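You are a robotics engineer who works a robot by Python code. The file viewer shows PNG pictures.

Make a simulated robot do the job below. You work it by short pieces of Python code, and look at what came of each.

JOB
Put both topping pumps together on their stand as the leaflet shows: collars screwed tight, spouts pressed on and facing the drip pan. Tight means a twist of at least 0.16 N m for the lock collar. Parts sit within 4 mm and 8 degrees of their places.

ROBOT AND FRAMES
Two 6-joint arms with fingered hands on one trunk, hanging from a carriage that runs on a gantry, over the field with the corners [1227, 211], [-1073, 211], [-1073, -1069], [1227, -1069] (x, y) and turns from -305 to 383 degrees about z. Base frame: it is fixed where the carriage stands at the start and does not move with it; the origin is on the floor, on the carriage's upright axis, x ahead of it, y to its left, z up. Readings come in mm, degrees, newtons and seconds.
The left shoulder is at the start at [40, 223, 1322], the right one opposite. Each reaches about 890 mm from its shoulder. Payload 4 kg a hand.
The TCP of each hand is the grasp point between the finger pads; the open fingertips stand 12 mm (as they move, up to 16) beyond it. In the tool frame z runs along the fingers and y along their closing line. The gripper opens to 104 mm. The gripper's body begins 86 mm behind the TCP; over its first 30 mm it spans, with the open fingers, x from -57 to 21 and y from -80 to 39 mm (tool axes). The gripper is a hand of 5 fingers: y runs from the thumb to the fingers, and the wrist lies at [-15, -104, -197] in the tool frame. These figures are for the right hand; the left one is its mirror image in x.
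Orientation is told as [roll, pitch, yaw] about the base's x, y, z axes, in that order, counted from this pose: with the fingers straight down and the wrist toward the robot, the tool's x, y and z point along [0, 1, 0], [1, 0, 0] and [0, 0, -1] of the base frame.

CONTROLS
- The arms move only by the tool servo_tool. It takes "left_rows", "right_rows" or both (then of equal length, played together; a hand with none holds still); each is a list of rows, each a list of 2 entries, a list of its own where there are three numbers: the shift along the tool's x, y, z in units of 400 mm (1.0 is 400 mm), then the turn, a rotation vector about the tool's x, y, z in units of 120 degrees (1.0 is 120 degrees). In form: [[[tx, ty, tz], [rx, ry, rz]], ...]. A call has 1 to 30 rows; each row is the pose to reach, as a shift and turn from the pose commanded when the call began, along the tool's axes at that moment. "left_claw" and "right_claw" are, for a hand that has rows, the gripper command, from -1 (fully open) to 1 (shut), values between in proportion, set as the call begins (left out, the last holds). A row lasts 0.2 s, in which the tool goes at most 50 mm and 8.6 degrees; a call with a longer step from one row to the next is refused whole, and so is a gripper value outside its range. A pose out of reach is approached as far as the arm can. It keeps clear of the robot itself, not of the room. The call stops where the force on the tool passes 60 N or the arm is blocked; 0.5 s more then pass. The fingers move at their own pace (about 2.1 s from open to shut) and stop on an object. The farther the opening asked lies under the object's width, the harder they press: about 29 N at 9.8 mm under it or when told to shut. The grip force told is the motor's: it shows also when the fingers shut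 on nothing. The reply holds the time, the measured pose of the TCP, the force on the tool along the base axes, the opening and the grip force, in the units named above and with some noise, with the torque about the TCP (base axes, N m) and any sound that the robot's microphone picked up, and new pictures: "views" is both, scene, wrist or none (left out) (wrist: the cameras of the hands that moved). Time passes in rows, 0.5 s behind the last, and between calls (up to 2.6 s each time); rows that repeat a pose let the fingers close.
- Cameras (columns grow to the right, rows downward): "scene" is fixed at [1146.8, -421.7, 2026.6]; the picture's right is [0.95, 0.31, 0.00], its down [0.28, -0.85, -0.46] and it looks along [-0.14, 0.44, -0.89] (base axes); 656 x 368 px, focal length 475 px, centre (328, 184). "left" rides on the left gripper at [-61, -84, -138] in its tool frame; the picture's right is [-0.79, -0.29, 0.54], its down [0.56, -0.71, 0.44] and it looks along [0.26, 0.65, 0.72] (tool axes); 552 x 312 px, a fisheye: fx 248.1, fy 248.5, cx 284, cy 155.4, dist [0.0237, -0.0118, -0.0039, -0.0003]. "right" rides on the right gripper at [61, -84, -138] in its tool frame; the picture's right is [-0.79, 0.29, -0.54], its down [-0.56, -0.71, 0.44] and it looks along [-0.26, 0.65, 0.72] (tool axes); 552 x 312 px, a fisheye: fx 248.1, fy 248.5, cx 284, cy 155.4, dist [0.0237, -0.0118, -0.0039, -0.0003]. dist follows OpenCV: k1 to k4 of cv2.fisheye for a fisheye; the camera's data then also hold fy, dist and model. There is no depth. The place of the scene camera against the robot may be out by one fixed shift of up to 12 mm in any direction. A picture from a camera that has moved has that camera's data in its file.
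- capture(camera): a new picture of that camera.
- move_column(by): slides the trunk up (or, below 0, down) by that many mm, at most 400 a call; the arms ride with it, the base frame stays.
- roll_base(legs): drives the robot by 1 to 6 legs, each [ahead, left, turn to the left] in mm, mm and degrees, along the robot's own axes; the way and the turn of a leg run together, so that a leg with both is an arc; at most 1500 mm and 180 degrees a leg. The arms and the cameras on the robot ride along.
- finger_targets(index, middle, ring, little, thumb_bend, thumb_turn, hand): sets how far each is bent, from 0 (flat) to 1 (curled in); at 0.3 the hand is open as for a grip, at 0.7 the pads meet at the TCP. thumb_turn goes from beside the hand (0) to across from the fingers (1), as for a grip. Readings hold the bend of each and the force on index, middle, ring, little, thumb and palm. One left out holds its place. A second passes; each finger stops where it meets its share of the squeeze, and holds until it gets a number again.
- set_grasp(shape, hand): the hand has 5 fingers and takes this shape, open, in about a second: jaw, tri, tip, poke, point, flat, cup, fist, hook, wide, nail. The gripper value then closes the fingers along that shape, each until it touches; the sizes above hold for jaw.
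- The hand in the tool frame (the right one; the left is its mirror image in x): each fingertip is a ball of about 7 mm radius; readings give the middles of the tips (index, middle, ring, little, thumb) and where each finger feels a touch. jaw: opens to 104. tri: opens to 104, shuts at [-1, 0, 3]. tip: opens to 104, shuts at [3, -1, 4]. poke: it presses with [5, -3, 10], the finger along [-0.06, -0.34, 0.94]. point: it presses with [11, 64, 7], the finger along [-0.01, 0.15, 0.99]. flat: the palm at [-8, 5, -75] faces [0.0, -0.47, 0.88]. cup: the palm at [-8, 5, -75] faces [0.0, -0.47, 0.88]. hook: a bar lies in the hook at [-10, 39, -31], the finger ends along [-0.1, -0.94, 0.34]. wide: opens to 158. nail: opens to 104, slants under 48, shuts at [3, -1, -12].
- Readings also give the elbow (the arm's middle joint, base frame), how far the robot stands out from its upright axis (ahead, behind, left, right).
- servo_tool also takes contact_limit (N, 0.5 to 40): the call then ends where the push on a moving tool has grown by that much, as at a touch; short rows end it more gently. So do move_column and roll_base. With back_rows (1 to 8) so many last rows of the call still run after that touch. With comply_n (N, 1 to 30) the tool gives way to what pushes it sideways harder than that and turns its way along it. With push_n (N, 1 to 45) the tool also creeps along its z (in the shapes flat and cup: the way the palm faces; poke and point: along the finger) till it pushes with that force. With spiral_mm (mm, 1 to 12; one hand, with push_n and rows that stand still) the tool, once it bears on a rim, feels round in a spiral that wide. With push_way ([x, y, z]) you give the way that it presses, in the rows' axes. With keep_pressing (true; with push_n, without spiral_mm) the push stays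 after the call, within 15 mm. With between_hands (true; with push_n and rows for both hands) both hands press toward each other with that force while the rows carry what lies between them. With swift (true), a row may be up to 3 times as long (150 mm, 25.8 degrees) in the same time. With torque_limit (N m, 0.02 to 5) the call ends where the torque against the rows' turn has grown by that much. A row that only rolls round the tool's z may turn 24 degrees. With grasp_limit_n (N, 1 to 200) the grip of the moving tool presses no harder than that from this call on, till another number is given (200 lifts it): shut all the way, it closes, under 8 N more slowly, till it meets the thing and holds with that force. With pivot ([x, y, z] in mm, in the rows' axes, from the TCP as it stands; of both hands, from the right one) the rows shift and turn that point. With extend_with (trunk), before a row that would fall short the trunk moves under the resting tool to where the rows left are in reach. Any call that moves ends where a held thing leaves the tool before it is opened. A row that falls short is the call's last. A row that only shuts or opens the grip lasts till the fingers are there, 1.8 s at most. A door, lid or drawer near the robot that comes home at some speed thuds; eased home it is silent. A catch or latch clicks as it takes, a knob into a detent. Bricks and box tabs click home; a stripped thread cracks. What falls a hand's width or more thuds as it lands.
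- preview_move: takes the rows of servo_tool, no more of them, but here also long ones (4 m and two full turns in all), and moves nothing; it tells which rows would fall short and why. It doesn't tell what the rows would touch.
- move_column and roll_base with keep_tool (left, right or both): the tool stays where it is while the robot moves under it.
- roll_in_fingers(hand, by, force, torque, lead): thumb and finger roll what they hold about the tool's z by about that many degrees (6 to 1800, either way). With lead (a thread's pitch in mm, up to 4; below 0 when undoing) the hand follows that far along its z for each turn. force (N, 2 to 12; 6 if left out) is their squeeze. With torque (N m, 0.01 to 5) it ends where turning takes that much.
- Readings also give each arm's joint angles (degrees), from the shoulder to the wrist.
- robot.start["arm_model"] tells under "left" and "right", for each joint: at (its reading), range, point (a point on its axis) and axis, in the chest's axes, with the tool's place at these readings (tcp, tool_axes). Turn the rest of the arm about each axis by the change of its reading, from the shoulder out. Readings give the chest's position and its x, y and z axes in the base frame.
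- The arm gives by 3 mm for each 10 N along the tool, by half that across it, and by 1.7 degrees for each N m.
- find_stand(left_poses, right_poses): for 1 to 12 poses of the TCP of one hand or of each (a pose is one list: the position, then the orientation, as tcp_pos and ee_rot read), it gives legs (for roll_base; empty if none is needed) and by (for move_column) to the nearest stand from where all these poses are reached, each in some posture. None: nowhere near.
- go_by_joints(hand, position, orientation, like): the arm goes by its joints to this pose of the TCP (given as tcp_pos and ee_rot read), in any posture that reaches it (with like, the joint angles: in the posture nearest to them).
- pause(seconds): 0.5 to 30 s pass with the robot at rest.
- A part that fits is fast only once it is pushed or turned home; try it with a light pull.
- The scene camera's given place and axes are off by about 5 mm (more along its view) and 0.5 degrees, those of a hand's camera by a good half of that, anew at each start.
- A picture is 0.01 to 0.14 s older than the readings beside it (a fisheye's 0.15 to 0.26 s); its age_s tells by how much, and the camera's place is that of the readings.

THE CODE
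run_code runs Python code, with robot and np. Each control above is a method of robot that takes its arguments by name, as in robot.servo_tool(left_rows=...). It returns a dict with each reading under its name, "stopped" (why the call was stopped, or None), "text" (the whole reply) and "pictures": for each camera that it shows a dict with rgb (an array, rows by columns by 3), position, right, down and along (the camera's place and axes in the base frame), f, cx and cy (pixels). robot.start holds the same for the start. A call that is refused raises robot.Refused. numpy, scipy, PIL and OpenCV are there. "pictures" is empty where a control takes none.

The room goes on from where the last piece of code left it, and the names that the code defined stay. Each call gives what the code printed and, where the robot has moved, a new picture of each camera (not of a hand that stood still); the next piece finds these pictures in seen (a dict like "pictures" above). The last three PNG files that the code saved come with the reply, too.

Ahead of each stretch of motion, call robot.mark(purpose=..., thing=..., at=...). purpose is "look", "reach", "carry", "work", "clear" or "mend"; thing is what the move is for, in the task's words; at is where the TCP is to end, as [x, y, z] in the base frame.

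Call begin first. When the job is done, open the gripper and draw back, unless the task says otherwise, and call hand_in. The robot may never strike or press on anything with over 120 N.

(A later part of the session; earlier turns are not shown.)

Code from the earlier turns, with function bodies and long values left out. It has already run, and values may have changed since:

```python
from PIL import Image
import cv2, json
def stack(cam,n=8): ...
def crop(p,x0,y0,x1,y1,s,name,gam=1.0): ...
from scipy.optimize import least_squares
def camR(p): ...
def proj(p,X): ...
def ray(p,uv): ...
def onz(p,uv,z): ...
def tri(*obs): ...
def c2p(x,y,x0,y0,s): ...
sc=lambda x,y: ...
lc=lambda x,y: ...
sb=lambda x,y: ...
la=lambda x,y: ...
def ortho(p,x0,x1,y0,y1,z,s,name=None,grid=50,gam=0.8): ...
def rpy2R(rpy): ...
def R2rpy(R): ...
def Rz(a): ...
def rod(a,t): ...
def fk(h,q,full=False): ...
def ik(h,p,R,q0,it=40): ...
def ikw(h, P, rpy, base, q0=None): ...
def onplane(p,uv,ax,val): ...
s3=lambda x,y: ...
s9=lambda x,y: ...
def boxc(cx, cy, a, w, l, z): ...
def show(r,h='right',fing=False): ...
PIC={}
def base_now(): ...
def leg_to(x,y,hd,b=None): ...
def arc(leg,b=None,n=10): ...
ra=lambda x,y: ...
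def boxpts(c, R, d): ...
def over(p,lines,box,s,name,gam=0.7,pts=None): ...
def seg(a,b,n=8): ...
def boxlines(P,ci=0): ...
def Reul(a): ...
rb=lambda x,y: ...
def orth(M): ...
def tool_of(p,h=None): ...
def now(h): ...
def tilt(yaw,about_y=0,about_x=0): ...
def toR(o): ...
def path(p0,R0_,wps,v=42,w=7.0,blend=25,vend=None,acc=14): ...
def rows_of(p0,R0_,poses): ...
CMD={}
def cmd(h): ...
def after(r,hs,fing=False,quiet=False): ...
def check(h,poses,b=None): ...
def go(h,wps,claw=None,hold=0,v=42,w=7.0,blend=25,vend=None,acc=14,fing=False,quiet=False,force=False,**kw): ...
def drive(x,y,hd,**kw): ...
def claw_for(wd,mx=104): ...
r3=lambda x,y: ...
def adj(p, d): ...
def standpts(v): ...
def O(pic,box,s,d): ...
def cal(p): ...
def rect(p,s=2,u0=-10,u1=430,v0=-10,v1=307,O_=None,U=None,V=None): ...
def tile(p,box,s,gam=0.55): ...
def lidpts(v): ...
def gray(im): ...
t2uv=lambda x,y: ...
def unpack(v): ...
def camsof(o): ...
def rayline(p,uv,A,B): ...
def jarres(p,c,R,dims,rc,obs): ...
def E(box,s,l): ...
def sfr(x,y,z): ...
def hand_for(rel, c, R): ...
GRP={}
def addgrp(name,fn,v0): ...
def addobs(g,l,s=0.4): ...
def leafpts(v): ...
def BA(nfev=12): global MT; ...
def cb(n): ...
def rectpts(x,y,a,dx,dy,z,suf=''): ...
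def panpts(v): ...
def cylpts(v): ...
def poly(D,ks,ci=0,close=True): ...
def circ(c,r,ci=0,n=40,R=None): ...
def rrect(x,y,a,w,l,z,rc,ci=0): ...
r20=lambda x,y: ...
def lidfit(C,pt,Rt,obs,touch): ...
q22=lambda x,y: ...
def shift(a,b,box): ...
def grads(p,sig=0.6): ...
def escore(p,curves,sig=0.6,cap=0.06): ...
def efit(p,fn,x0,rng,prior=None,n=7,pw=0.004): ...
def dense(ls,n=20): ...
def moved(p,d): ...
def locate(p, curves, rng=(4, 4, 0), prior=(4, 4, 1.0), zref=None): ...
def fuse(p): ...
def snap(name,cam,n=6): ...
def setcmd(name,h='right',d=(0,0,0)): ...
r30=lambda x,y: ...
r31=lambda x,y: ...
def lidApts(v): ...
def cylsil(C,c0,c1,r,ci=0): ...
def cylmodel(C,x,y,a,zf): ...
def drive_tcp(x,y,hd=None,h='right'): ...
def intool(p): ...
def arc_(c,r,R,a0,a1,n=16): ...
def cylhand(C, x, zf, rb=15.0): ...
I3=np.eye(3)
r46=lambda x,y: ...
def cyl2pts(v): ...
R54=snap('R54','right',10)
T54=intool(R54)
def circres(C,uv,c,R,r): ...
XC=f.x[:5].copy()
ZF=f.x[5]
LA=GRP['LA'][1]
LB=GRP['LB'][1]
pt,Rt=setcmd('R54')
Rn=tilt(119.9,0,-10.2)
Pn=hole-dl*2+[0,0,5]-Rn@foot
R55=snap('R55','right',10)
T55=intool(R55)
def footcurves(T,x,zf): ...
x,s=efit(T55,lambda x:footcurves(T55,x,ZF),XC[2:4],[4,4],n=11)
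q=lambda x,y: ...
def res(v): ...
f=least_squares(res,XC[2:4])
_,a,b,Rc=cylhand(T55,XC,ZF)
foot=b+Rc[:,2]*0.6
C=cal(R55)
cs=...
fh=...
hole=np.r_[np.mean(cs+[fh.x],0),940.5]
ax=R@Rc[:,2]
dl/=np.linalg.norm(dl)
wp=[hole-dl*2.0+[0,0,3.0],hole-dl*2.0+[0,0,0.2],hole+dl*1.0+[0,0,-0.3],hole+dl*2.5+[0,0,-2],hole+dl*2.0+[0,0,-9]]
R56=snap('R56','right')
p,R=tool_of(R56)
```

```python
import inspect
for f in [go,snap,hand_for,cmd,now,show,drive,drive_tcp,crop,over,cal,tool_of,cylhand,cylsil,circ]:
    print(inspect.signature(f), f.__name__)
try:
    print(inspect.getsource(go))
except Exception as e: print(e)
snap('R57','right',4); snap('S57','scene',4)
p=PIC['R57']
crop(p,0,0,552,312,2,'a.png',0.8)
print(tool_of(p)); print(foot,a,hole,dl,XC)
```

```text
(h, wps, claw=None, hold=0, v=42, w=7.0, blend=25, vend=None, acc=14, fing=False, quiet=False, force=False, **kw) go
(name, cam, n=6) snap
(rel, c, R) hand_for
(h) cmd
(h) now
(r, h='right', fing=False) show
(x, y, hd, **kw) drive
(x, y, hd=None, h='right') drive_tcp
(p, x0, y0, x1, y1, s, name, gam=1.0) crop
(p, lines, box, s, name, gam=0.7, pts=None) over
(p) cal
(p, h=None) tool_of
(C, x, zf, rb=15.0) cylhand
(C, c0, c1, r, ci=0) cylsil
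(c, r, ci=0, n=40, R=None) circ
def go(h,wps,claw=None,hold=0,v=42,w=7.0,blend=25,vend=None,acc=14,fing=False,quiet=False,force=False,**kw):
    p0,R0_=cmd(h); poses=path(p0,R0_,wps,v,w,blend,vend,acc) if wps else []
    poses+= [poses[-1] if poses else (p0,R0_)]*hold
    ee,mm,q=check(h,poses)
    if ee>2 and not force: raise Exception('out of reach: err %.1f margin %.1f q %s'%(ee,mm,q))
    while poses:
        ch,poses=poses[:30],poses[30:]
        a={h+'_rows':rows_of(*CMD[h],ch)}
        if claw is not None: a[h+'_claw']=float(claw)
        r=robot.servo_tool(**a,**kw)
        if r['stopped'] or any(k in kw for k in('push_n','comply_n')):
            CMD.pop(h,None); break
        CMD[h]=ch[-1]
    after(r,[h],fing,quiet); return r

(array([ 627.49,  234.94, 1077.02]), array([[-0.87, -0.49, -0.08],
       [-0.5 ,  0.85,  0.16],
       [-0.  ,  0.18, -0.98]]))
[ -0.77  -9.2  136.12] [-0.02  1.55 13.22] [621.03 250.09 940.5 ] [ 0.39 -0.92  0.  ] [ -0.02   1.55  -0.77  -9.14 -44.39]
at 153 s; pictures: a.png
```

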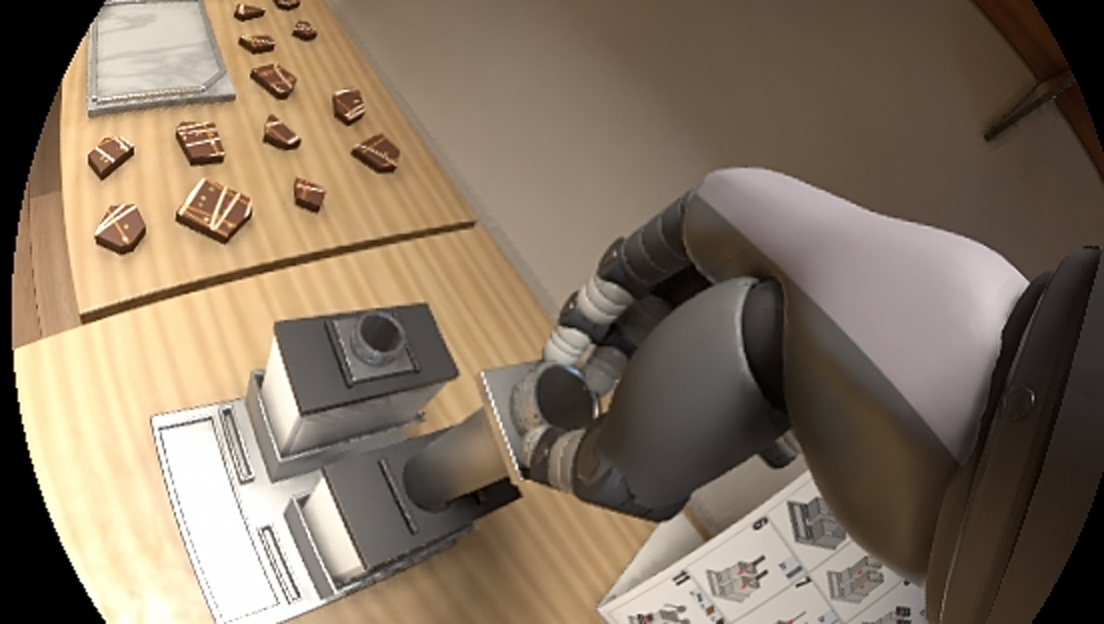

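```python
p=PIC['R57']
crop(p,185,200,265,275,12,'a.png',0.6)
crop(PIC['R56'],185,200,265,275,12,'b.png',0.6)
crop(PIC['R55'],185,190,265,265,12,'c.png',0.6)
```

```text
at 153 s; pictures: a.png, b.png, c.png
```

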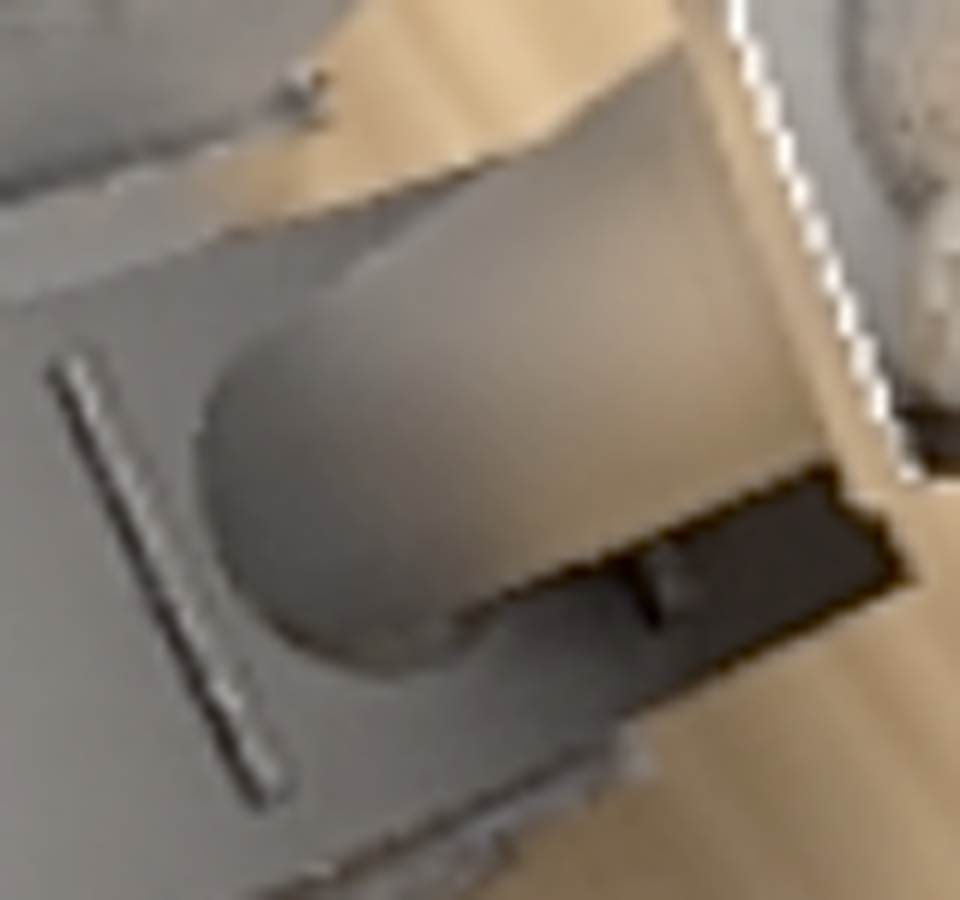

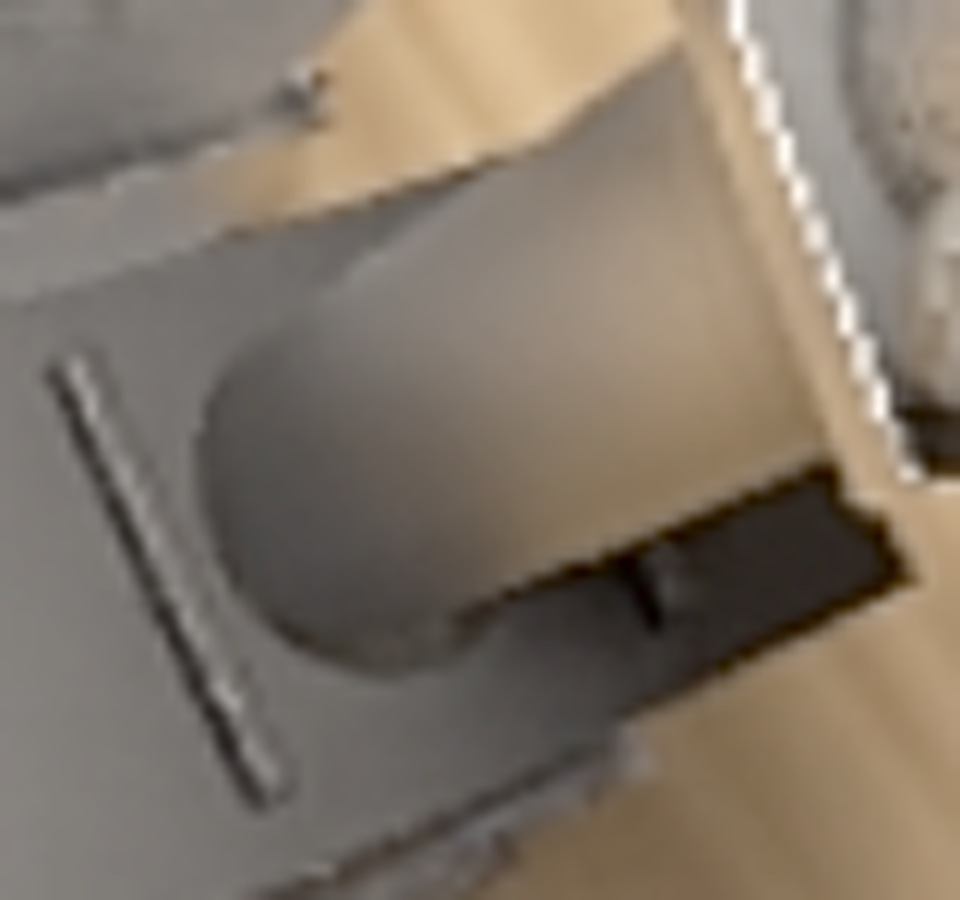

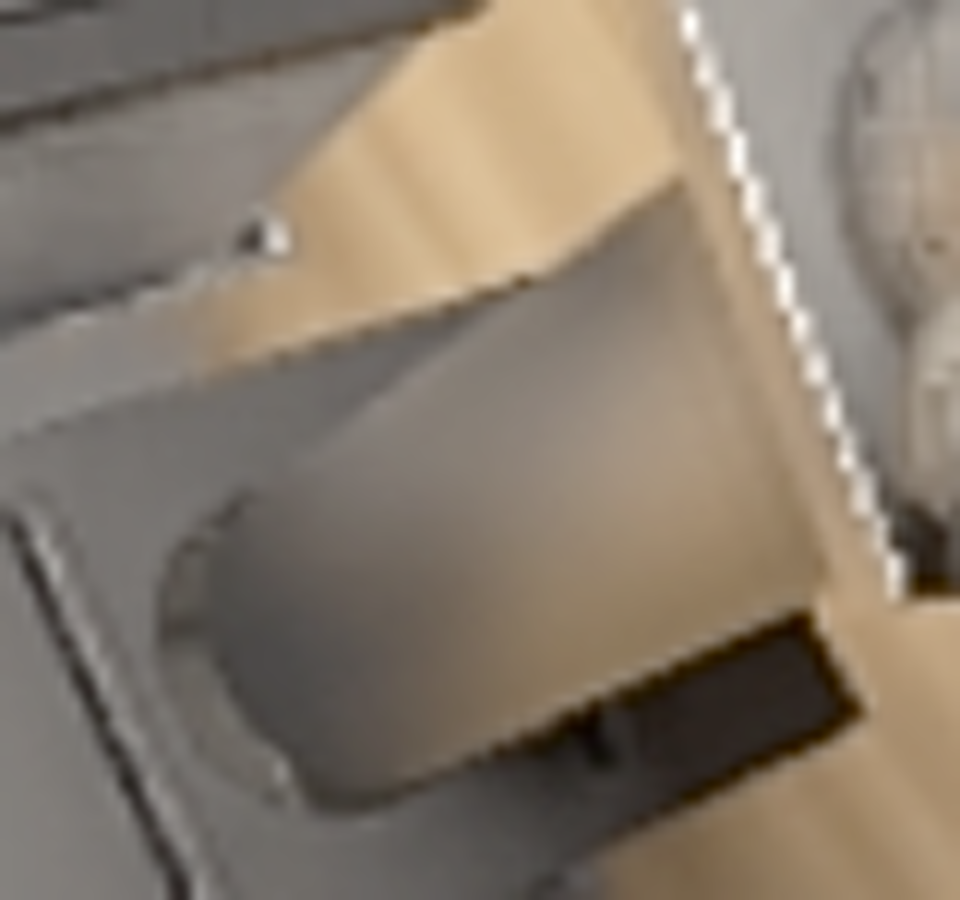

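```python
p=cal(PIC['R57']); P,R=tool_of(PIC['R57'])
f=P+R@foot; top=P+R@a; Rw=R@Rc
print(f,top,(top-f)/np.linalg.norm(top-f))
L=circ(hole,16.3,1)+circ(f,15,0,R=Rw)+cylsil(p,f,top,15,0)
over(p,L,(190,210,250,265),16,'a.png',0.5)
im=p['rgb'][210:265,190:250].astype(float); g=im.mean(2); g=np.clip((g-35)/(110-35),0,1)
Image.fromarray((cv2.resize(g,None,fx=16,fy=16,interpolation=cv2.INTER_CUBIC).clip(0,1)*255).astype(np.uint8)).save('b.png')
ortho(p,590,655,220,285,940.5,14,'c.png',5,0.5)
```

```text
[621.14 248.76 941.44] [ 625.62  238.34 1064.29] [ 0.04 -0.08  1.  ]
at 153 s; pictures: a.png, b.png, c.png
```

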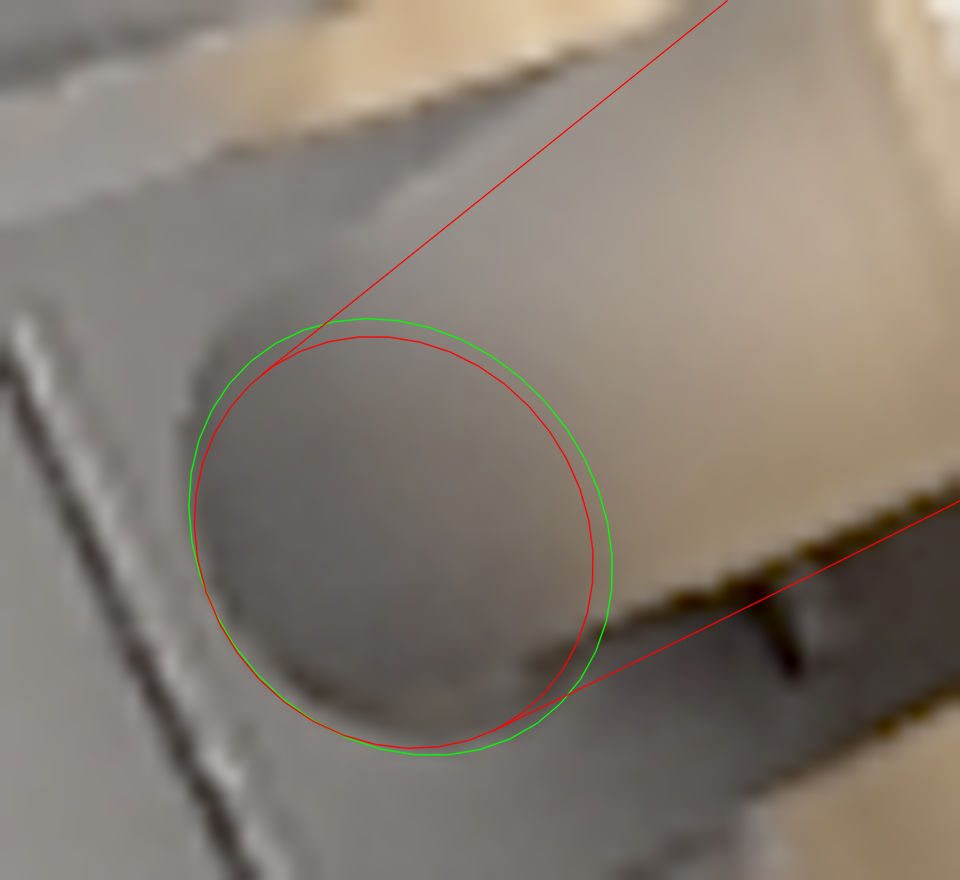

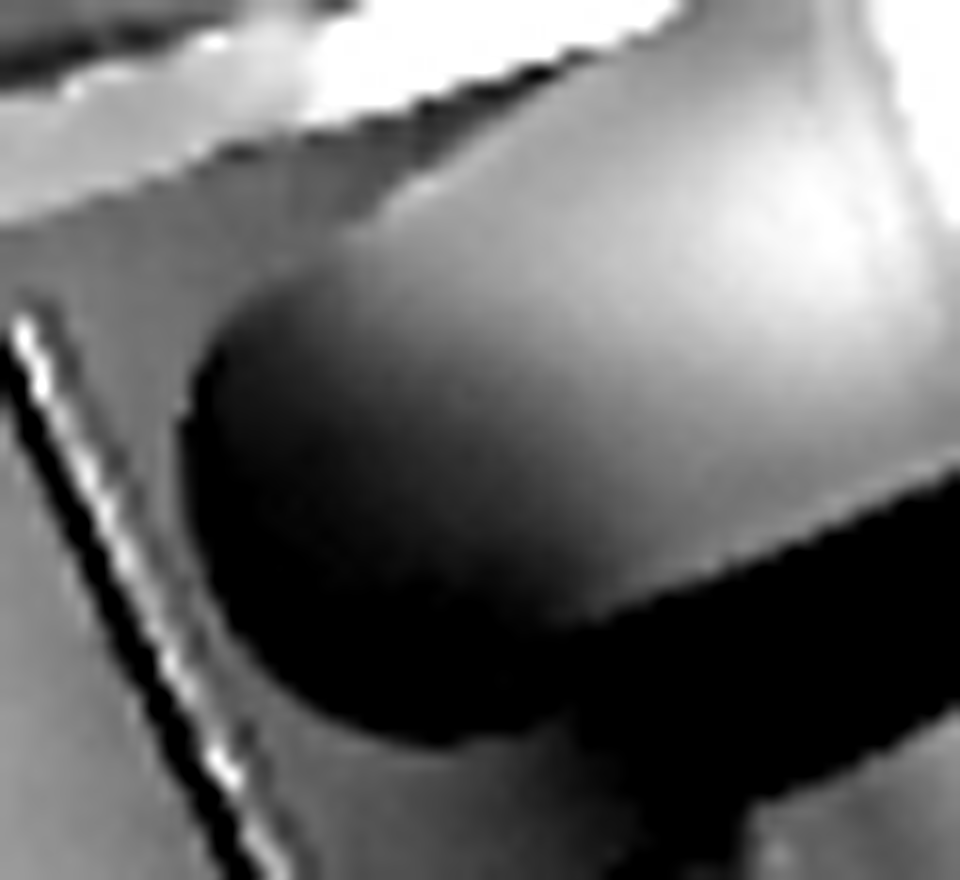

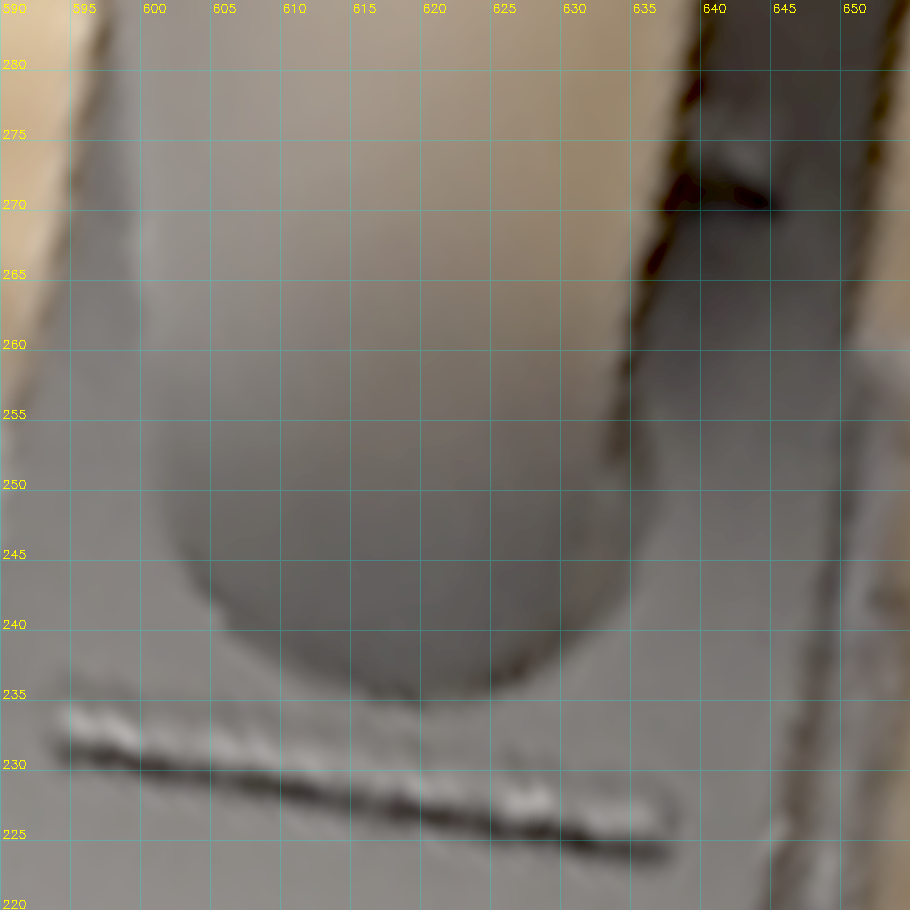

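```python
Ct=intool(PIC['R57'])
best=[]
for fx in (-3,-5,0):
  for fy in (-5,-9):
    x,s=efit(Ct,lambda x:cylhand(Ct,x,ZF)[0],[0,1.55,fx,fy,-44.4],[0,0,0,0,0],None,n=1)
    print(x,s); best.append((s,x))
x=max(best,key=lambda t:t[0])[1]
cs,a2,b2,Rc2=cylhand(Ct,x,ZF)
over(Ct,cs,(190,170,310,265),8,'a.png',0.6)
P,R=tool_of(PIC['R57']); print(P+R@b2,P+R@a2)
p=cal(PIC['R57'])
xh,s=efit(p,lambda x:[arc_(np.array([x[0],x[1],940.5]),16.3,I3,-85,10,24)],[620.7,250.6],[1,1],None); print(xh,s)
```

```text
[  0.53   0.9    2.55  -7.19 -56.25] 0.4511341623399804
[  0.29   1.41   2.47  -7.2  -48.46] 0.4614939994776187
[  0.32   1.45   2.52  -7.3  -48.13] 0.4608812157869197
[  0.22   1.24   2.55  -7.29 -45.78] 0.46156318473902813
[ -0.05   1.12   2.58  -6.12 -45.46] 0.459335093995307
[  0.34   1.43   2.49  -7.32 -48.19] 0.4607915744455384
[617.38 248.64 942.36] [ 625.57  237.96 1064.24]
[620.47 250.83] 0.49965467751249126
at 153 s; pictures: a.png
```

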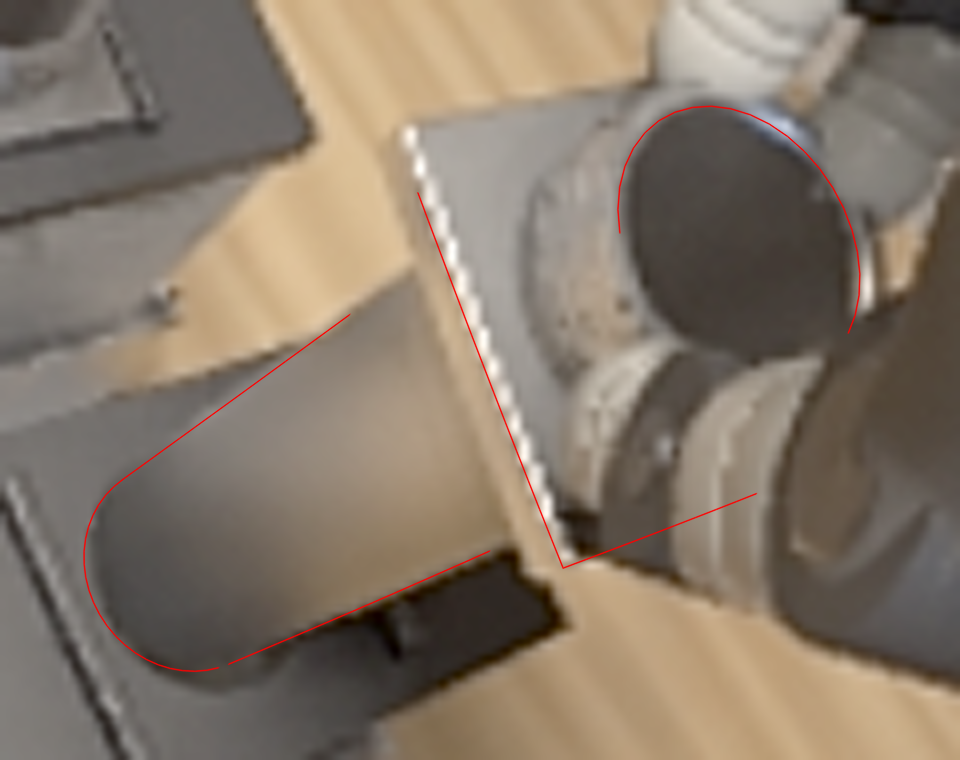

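```python
P,R=tool_of(PIC['R57']); CMD['right']=(P.copy(),R.copy())
robot.mark(purpose='mend',thing='pump cylinder',at=list(P+[3.7,0,3]))
r=go('right',[(P+[0,0,3],None),(P+[3.8,0,3],None)],v=3,acc=3,blend=0.5)
snap('R58','right',4)
p=cal(PIC['R58']); ortho(p,590,655,220,285,940.5,14,'c.png',5,0.5)
Ct=intool(PIC['R58']); x,s=efit(Ct,lambda x:cylhand(Ct,x,ZF)[0],[0,1.3,2,-7,-45],[0,0,0,0,0],None,n=1); print(x,s)
cs,a2,b2,Rc2=cylhand(Ct,x,ZF); over(Ct,cs,(190,170,310,265),8,'a.png',0.6)
P,R=tool_of(PIC['R58']); print(P+R@b2,P+R@a2)
```

```text
t=153.7 stop=None base=[231.1, -350.7, 95.5] chest z=1322
 right p=[631.8, 234.6, 1079.4] rot=[-0.2, -10.0, 120.0] F=[-0.4, 0.0, -1.3] T=[0.0, -0.02, 0.01] w=23.0 g=19.9 q=[15.7, 57.0, 0.0, 106.4, 69.3, -67.5, -9.3]
  >> right_touch: [[5.2, 17.1, 4.4], [-8.4, 15.6, 3.5], -, -, [-1.3, -12.6, 2.0]] | right joints allow a turn about the tool's z of: [110.0, -60.0]
  now right [ 630.16  235.56 1079.11] [ -0.22 -10.05 120.04] cmd [ 631.29  234.94 1080.02]
[ -0.35   1.02   2.56  -9.09 -47.14] 0.4878967447058485
[621.87 246.73 944.22] [ 629.67  238.14 1066.42]
at 154 s; pictures: scene, right, c.png, a.png
```

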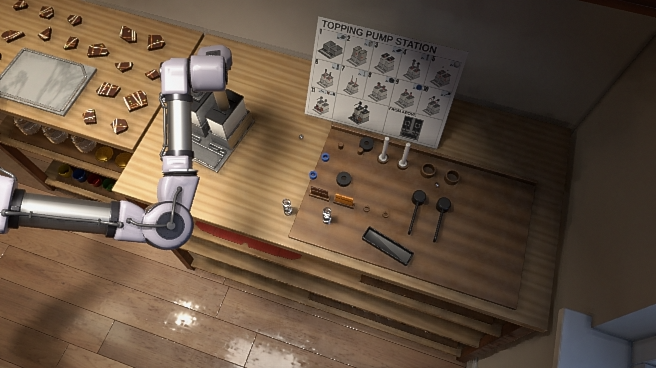

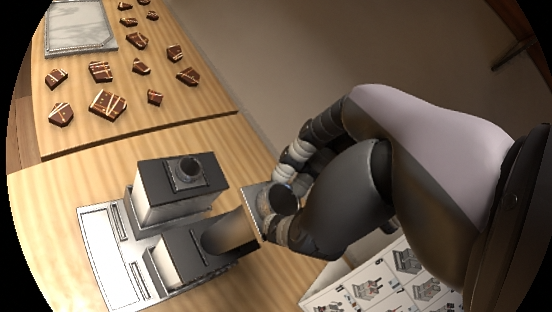

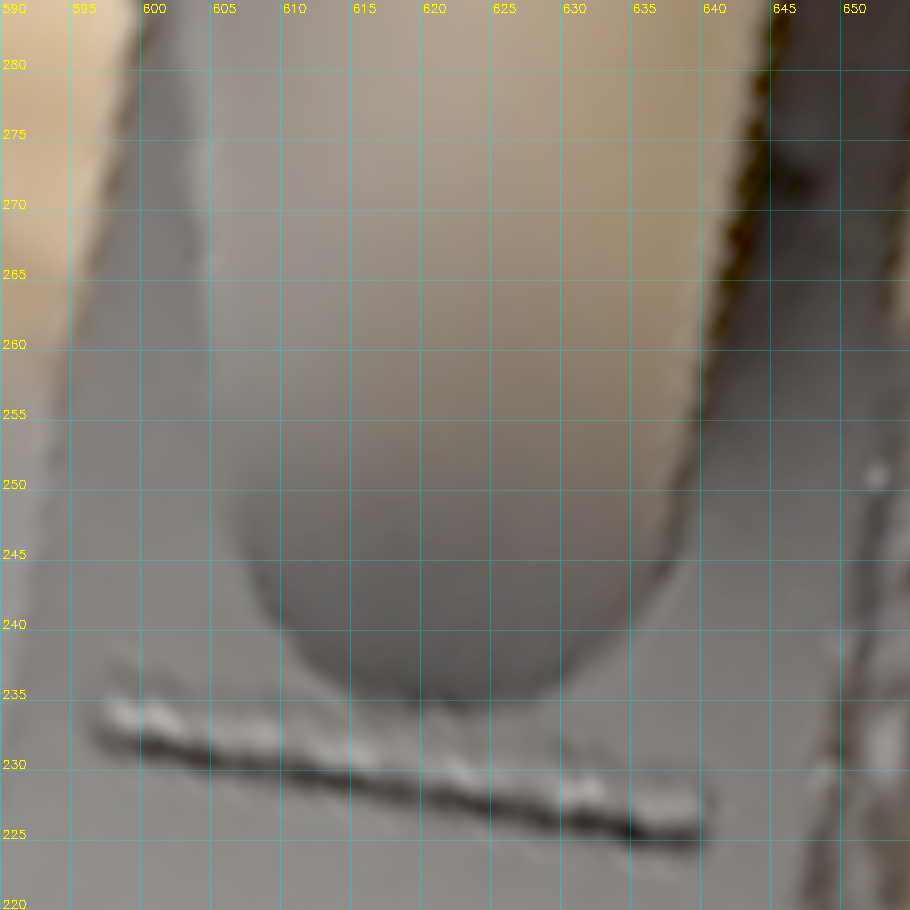

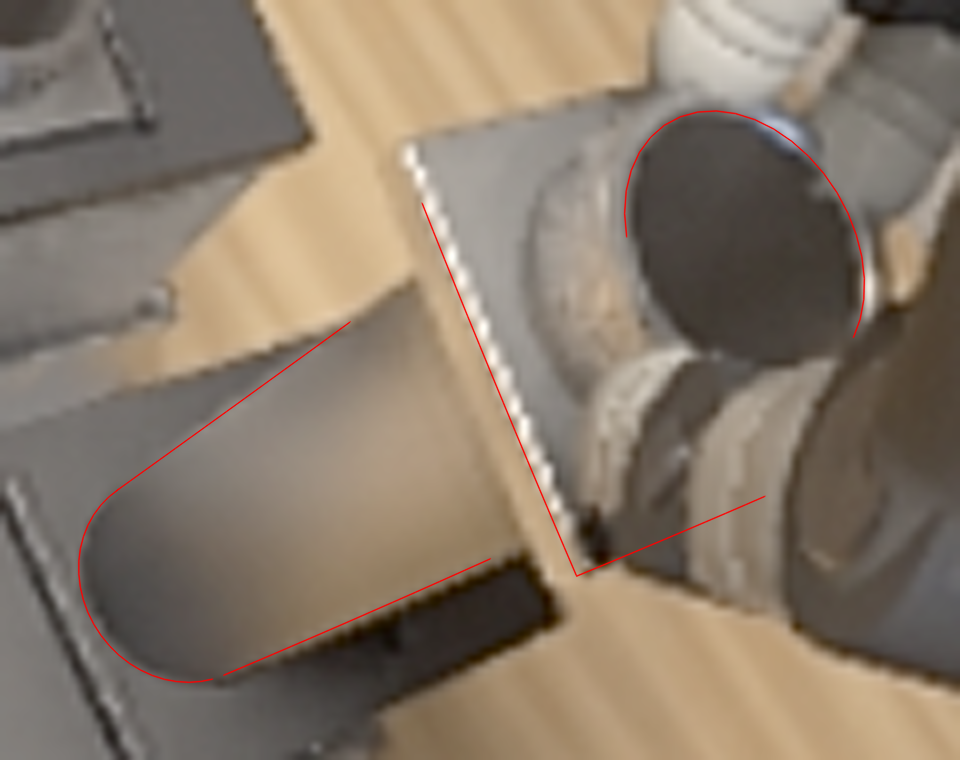

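```python
P,R=cmd('right')
robot.mark(purpose='carry',thing='pump cylinder',at=list(P+[1.5,3,-12]))
r=go('right',[(P+[1.3,4.2,-0.5],None),(P+[1.3,4.2,-3.5],None),(P+[1.5,3.2,-6],None),(P+[1.2,3.6,-12],None)],v=3,acc=3,blend=0.5,contact_limit=3)
snap('R59','right',4)
p=cal(PIC['R59']); ortho(p,590,655,220,285,940.5,14,'c.png',5,0.5)
```

```text
t=154.9 stop=stopped in row 3 (right hand): the force on the tool changed by as much as was asked; the commanded pose now lies on the row's line, as far along as the tool got base=[231.1, -350.7, 95.5] chest z=1322
 right p=[634.0, 238.4, 1079.3] rot=[-0.3, -10.0, 120.0] F=[0.2, -0.6, 0.9] T=[-0.05, -0.01, -0.03] w=23.6 g=20.3 q=[16.7, 56.0, 0.0, 105.3, 68.9, -68.4, -10.2]
  >> right_touch: [[5.2, 17.5, 4.6], [-8.1, 15.7, 4.5], -, -, [1.0, -12.4, 2.4]] | right joints allow a turn about the tool's z of: [110.0, -60.0] | stopped in row 3 (right hand): the force on the tool changed by as much as was asked; the commanded pose now lies on the row's line, as far along as the tool got
  now right [ 632.43  238.21 1078.37] [ -0.29 -10.09 120.02] cmd None
at 155 s; pictures: scene, right, c.png
```

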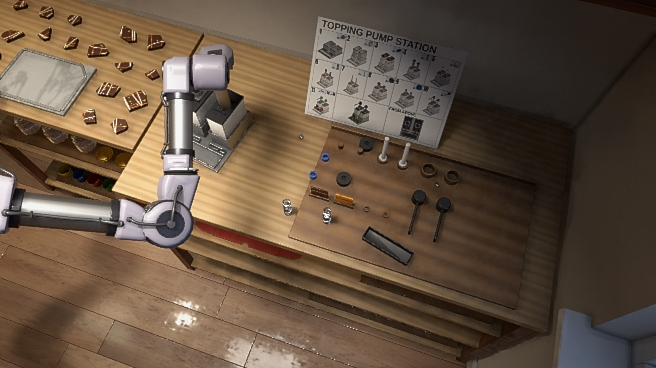

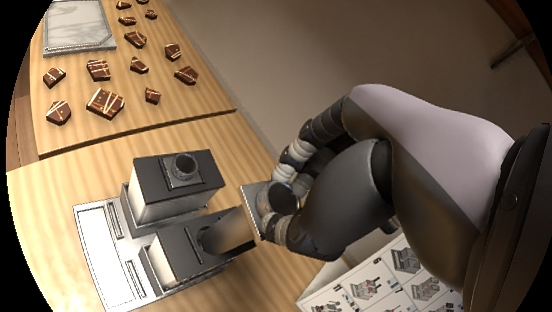

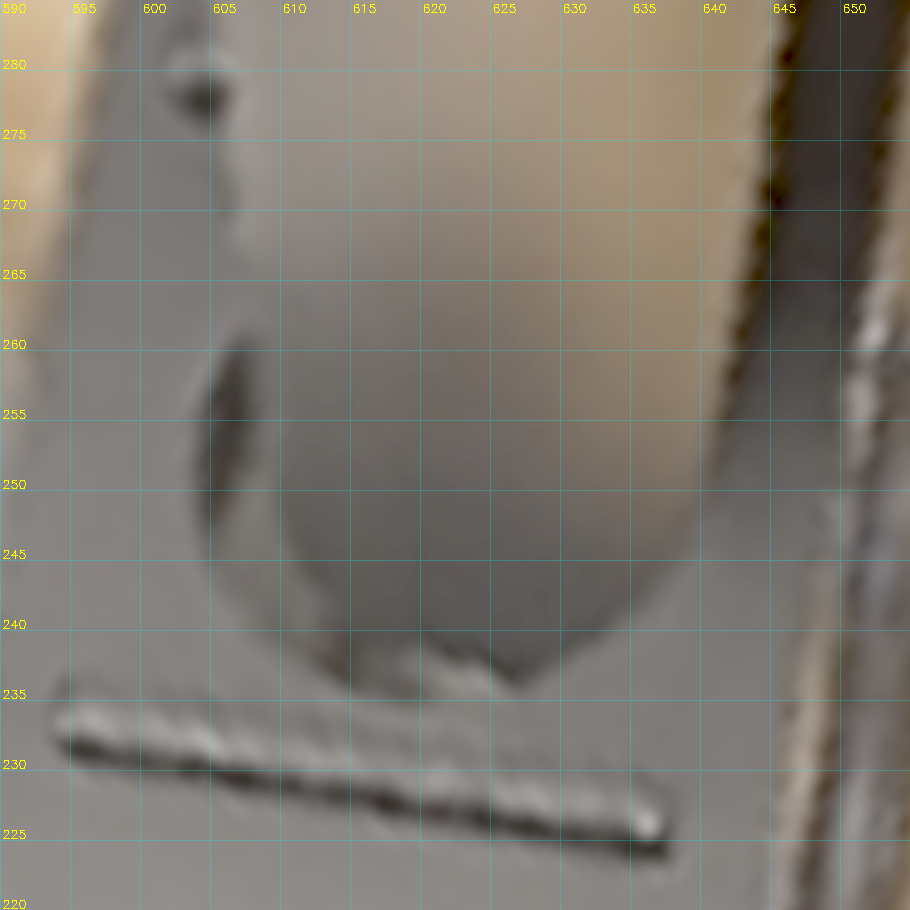

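```python
snap('R60','right',4)
p=cal(PIC['R60']); ortho(p,590,655,220,285,940.5,14,'c.png',5,0.5)
q=robot.capture(camera='right'); print(q['text'][:600]); print({k:v for k,v in q['pictures']['right'].items() if k!='rgb'})
Ct=intool(PIC['R60']); x,s=efit(Ct,lambda x:cylhand(Ct,x,ZF)[0],[0,1.3,2,-7,-45],[0,0,0,0,0],None,n=1); print(x,s)
cs,a2,b2,Rc2=cylhand(Ct,x,ZF); over(Ct,cs,(190,170,310,265),8,'a.png',0.6)
P,R=tool_of(PIC['R60']); print(P,P+R@b2,P+R@a2)
```

```text
taken
{'position': array([ 632.3,  114.7, 1199.5]), 'right': array([0.59, 0.56, 0.59]), 'down': array([ 0.8 , -0.26, -0.55]), 'along': array([-0.15,  0.79, -0.59]), 'f': 248.1, 'cx': 284.0, 'cy': 155.4, 'fy': 248.5, 'dist': array([ 0.02, -0.01, -0.  , -0.  ]), 'model': 'fisheye', 'age_s': 0.205}
[  0.14   1.2    1.91  -8.86 -45.81] 0.47317660559351366
[ 633.22  238.31 1078.83] [624.71 250.61 943.84] [ 631.42  241.29 1066.03]
at 155 s; pictures: c.png, a.png
```

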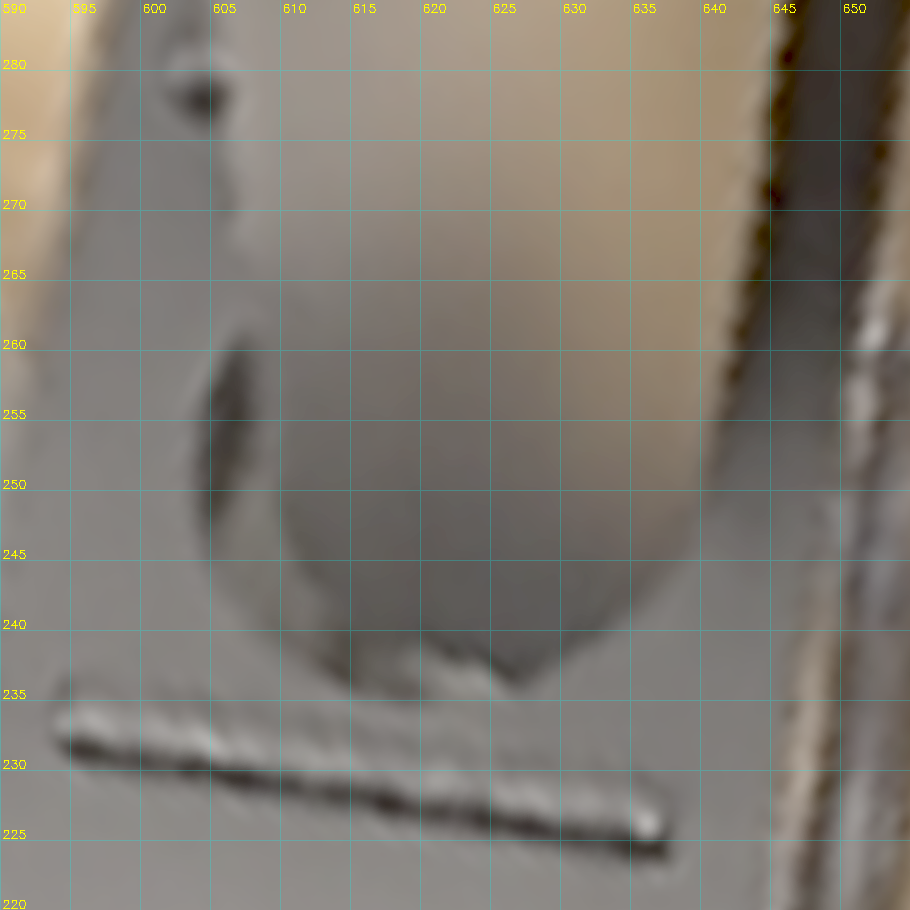

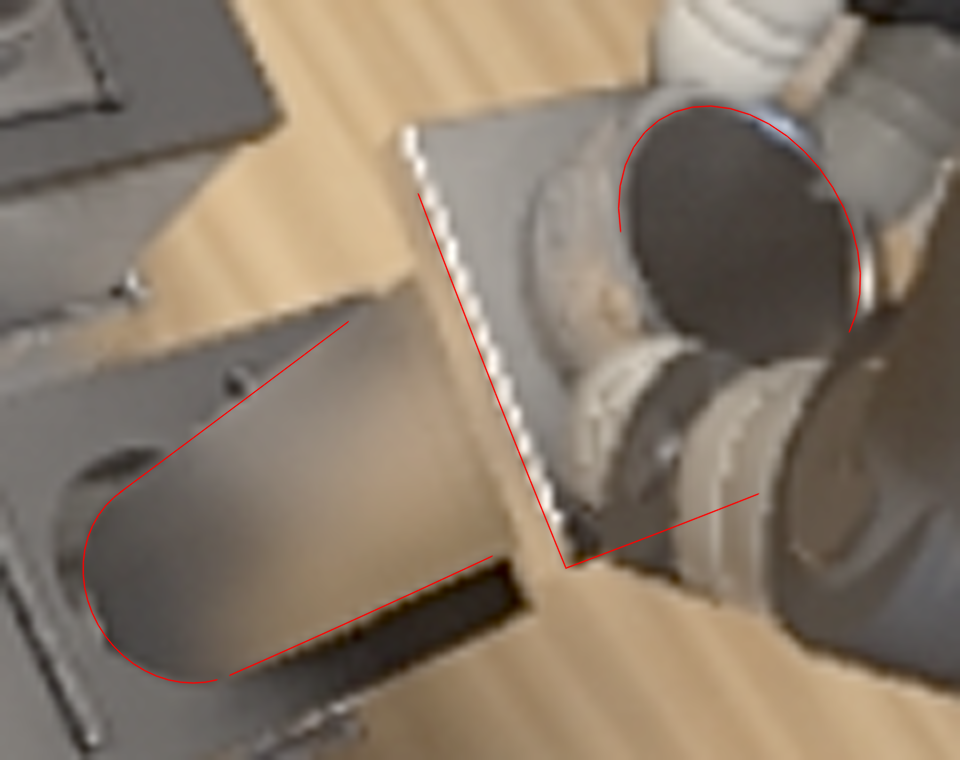

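```python
P,R=tool_of(PIC['R60']); CMD['right']=(P.copy(),R.copy())
robot.mark(purpose='mend',thing='pump cylinder',at=list(P+[-4.7,-1.7,-12]))
r=go('right',[(P+[0,0,2.5],None),(P+[-5.2,-1.0,2.5],None)],v=3,acc=3,blend=0.5,quiet=True)
r=go('right',[(P+[-5.2,-1.0,-1.5],None),(P+[-4.5,-1.9,-3],None),(P+[-4.7,-1.7,-12],None)],v=2.5,acc=2,blend=0.5,contact_limit=3,hold=1)
snap('R61','right',4)
p=cal(PIC['R61']); ortho(p,590,655,220,285,940.5,14,'c.png',5,0.5)
```

```text
t=157.7 stop=None base=[231.1, -350.7, 95.5] chest z=1322
 right p=[628.2, 236.3, 1066.2] rot=[-0.2, -10.1, 120.0] F=[0.6, -0.2, -1.0] T=[-0.02, 0.01, 0.0] w=23.6 g=19.6 q=[15.6, 54.7, 0.0, 105.5, 67.5, -67.6, -10.4]
  >> right_touch: [[4.7, 17.1, 4.1], [-7.7, 16.2, 3.8], -, -, [1.1, -11.6, 1.7]] | right joints allow a turn about the tool's z of: [110.0, -60.0]
  now right [ 628.52  237.35 1065.51] [ -0.2  -10.11 119.97] cmd [ 628.52  236.61 1066.83]
at 158 s; pictures: scene, right, c.png
```

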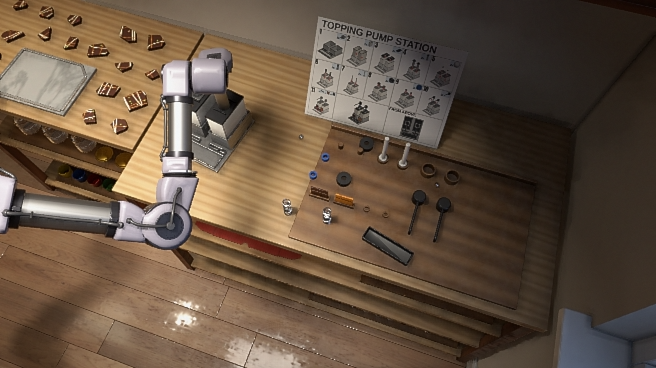

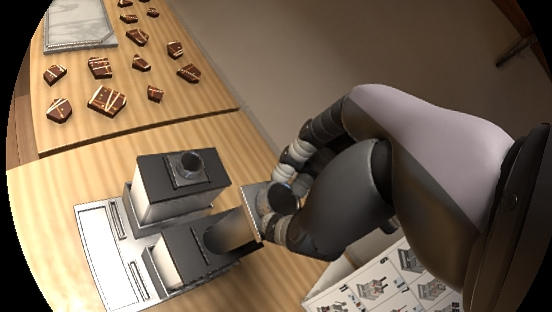

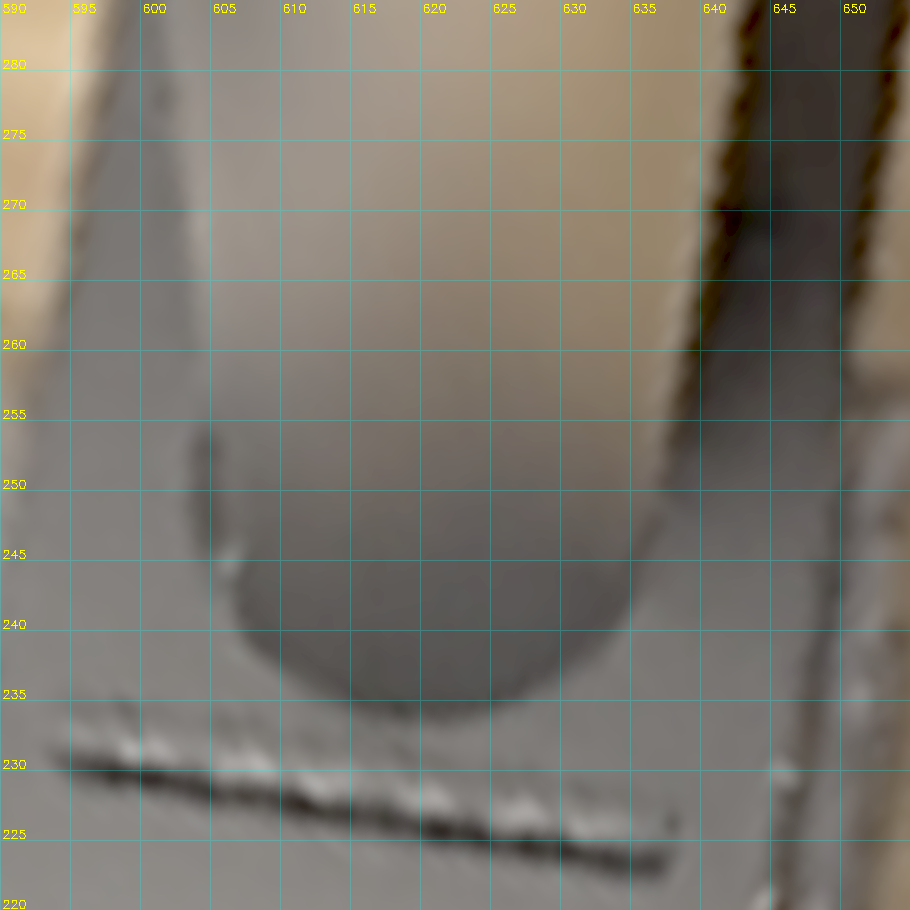

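```python
Ct=intool(PIC['R61']); x,s=efit(Ct,lambda x:cylhand(Ct,x,ZF)[0],[0,1.3,2,-8,-45],[0,0,0,0,0],None,n=1); print(x,s)
cs,a2,b2,Rc2=cylhand(Ct,x,ZF); over(Ct,cs,(230,175,300,250),12,'a.png',0.8)
def onplane(C,uv,c,n):
    d=ray(C,uv); return C['position']+d*((c-C['position'])@n)/(d@n)
for uv in [c2p(405,128,190,170,8),c2p(568,560,190,170,8),c2p(640,92,190,170,8)]:
    print(Rc2.T@(onplane(Ct,uv,a2,Rc2[:,2])-a2))
print(LB,LA)
```

```text
[ -0.03   1.2   -0.85  -6.4  -45.3 ] 0.45858724657674316
[19.06 20.36  0.  ]
[ 19.36 -19.82   0.  ]
[-7.22 19.43 -0.  ]
[622.13 251.35 -10.44 939.94] [534.11 267.   -10.22 940.79  57.11 109.33]
at 158 s; pictures: a.png
```

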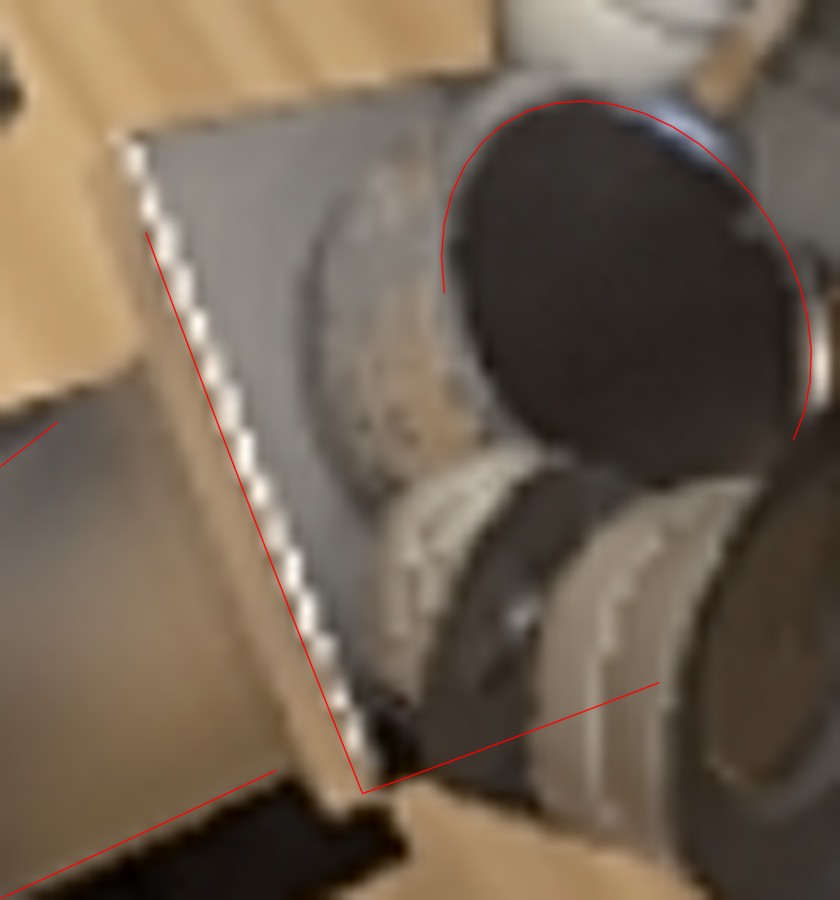

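```python
P,R=cmd('right'); ax=R@Rc2[:,2]; t=P+R@a2; hc=t+ax*((940-t[2])/ax[2]); print('axis at lid',hc,'lean',np.degrees(np.arccos(-ax[2])))
REL=(a2,np.array([-Rc2[:,0],Rc2[:,1],-Rc2[:,2]]).T)
cands=[(abs(R2rpy(hand_for(REL,hc,Rz(LB[2]+k*90))[1])[2]-120),k) for k in range(4)]; k=min(cands)[1]
Rf=Rz(LB[2]+k*90); H=np.array([hc[0],hc[1],940.5])
P1,R1=hand_for(REL,H+[0,0,106],Rf); P2,R2=hand_for(REL,H+[0,0,25],Rf); P3,R3=hand_for(REL,H+[0,0,2],Rf)
print(P1,R2rpy(R1),P3)
robot.mark(purpose='carry',thing='pump cylinder',at=list(P3))
r=go('right',[(P1,R1),(P1-[0,0,8],R1)],v=8,w=2,acc=4,blend=3,contact_limit=5)
if not r['stopped']:
    r=go('right',[(P3,R3)],v=5,acc=5,contact_limit=5,fing=True,hold=1)
snap('R62','right',4); crop(PIC['R62'],170,130,350,290,5,'a.png',0.7)
```

```text
axis at lid [621.54 251.58 940.  ] lean 6.5217662139170525
[ 622.73  249.94 1059.62] [  0.38  -3.56 124.3 ] [622.73 249.94 955.62]
t=159.4 stop=None base=[231.1, -350.7, 95.5] chest z=1322
 right p=[624.0, 250.0, 1052.4] rot=[0.6, -3.5, 124.1] F=[-0.7, 0.6, -1.1] T=[0.0, 0.0, -0.01] w=23.6 g=19.7 q=[26.1, 44.5, 0.0, 97.2, 62.3, -83.2, -19.1]
  >> right_touch: [[5.7, 16.2, 3.8], [-8.0, 15.7, 4.0], -, -, [-0.2, -13.4, 2.2]] | right joints allow a turn about the tool's z of: [120.0, -50.0]
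  now right [ 624.01  250.06 1052.85] [  0.61  -3.56 124.26] cmd [ 622.73  249.94 1051.62]
t=164.2 stop=stopped in row 21 (right hand): the force on the tool changed by as much as was asked; the commanded pose now lies on the row's line, as far along as the tool got base=[231.1, -350.7, 95.5] chest z=1322
 right p=[622.4, 252.0, 960.5] rot=[0.5, -3.5, 124.1] F=[0.6, 0.4, 1.5] T=[0.0, -0.02, -0.02] w=24.1 g=21.2 q=[20.5, 38.9, 0.0, 90.3, 58.0, -74.8, -27.2]
  tips=[[7.3, 19.9, 4.1], [-10.3, 19.3, 3.4], [-26.3, -4.8, -66.2], [-43.2, -7.5, -69.3], [1.1, -18.0, 2.1]] ff=[9.5, 9.4, 0.0, 0.0, 17.2, 0.1] bend=[0.6, 0.61, 1.0, 1.0, 0.6, 1.0]
  >> right_touch: [[4.4, 16.2, 3.9], [-7.1, 15.7, 2.7], -, -, [1.4, -12.8, 1.7]] | right joints allow a turn about the tool's z of: [150.0, -70.0] | stopped in row 21 (right hand): the force on the tool changed by as much as was asked; the commanded pose now lies on the row's line, as far along as the tool got
  now right [623.44 251.08 959.97] [  0.59  -3.57 124.21] cmd None
at 164 s; pictures: scene, right, a.png
```

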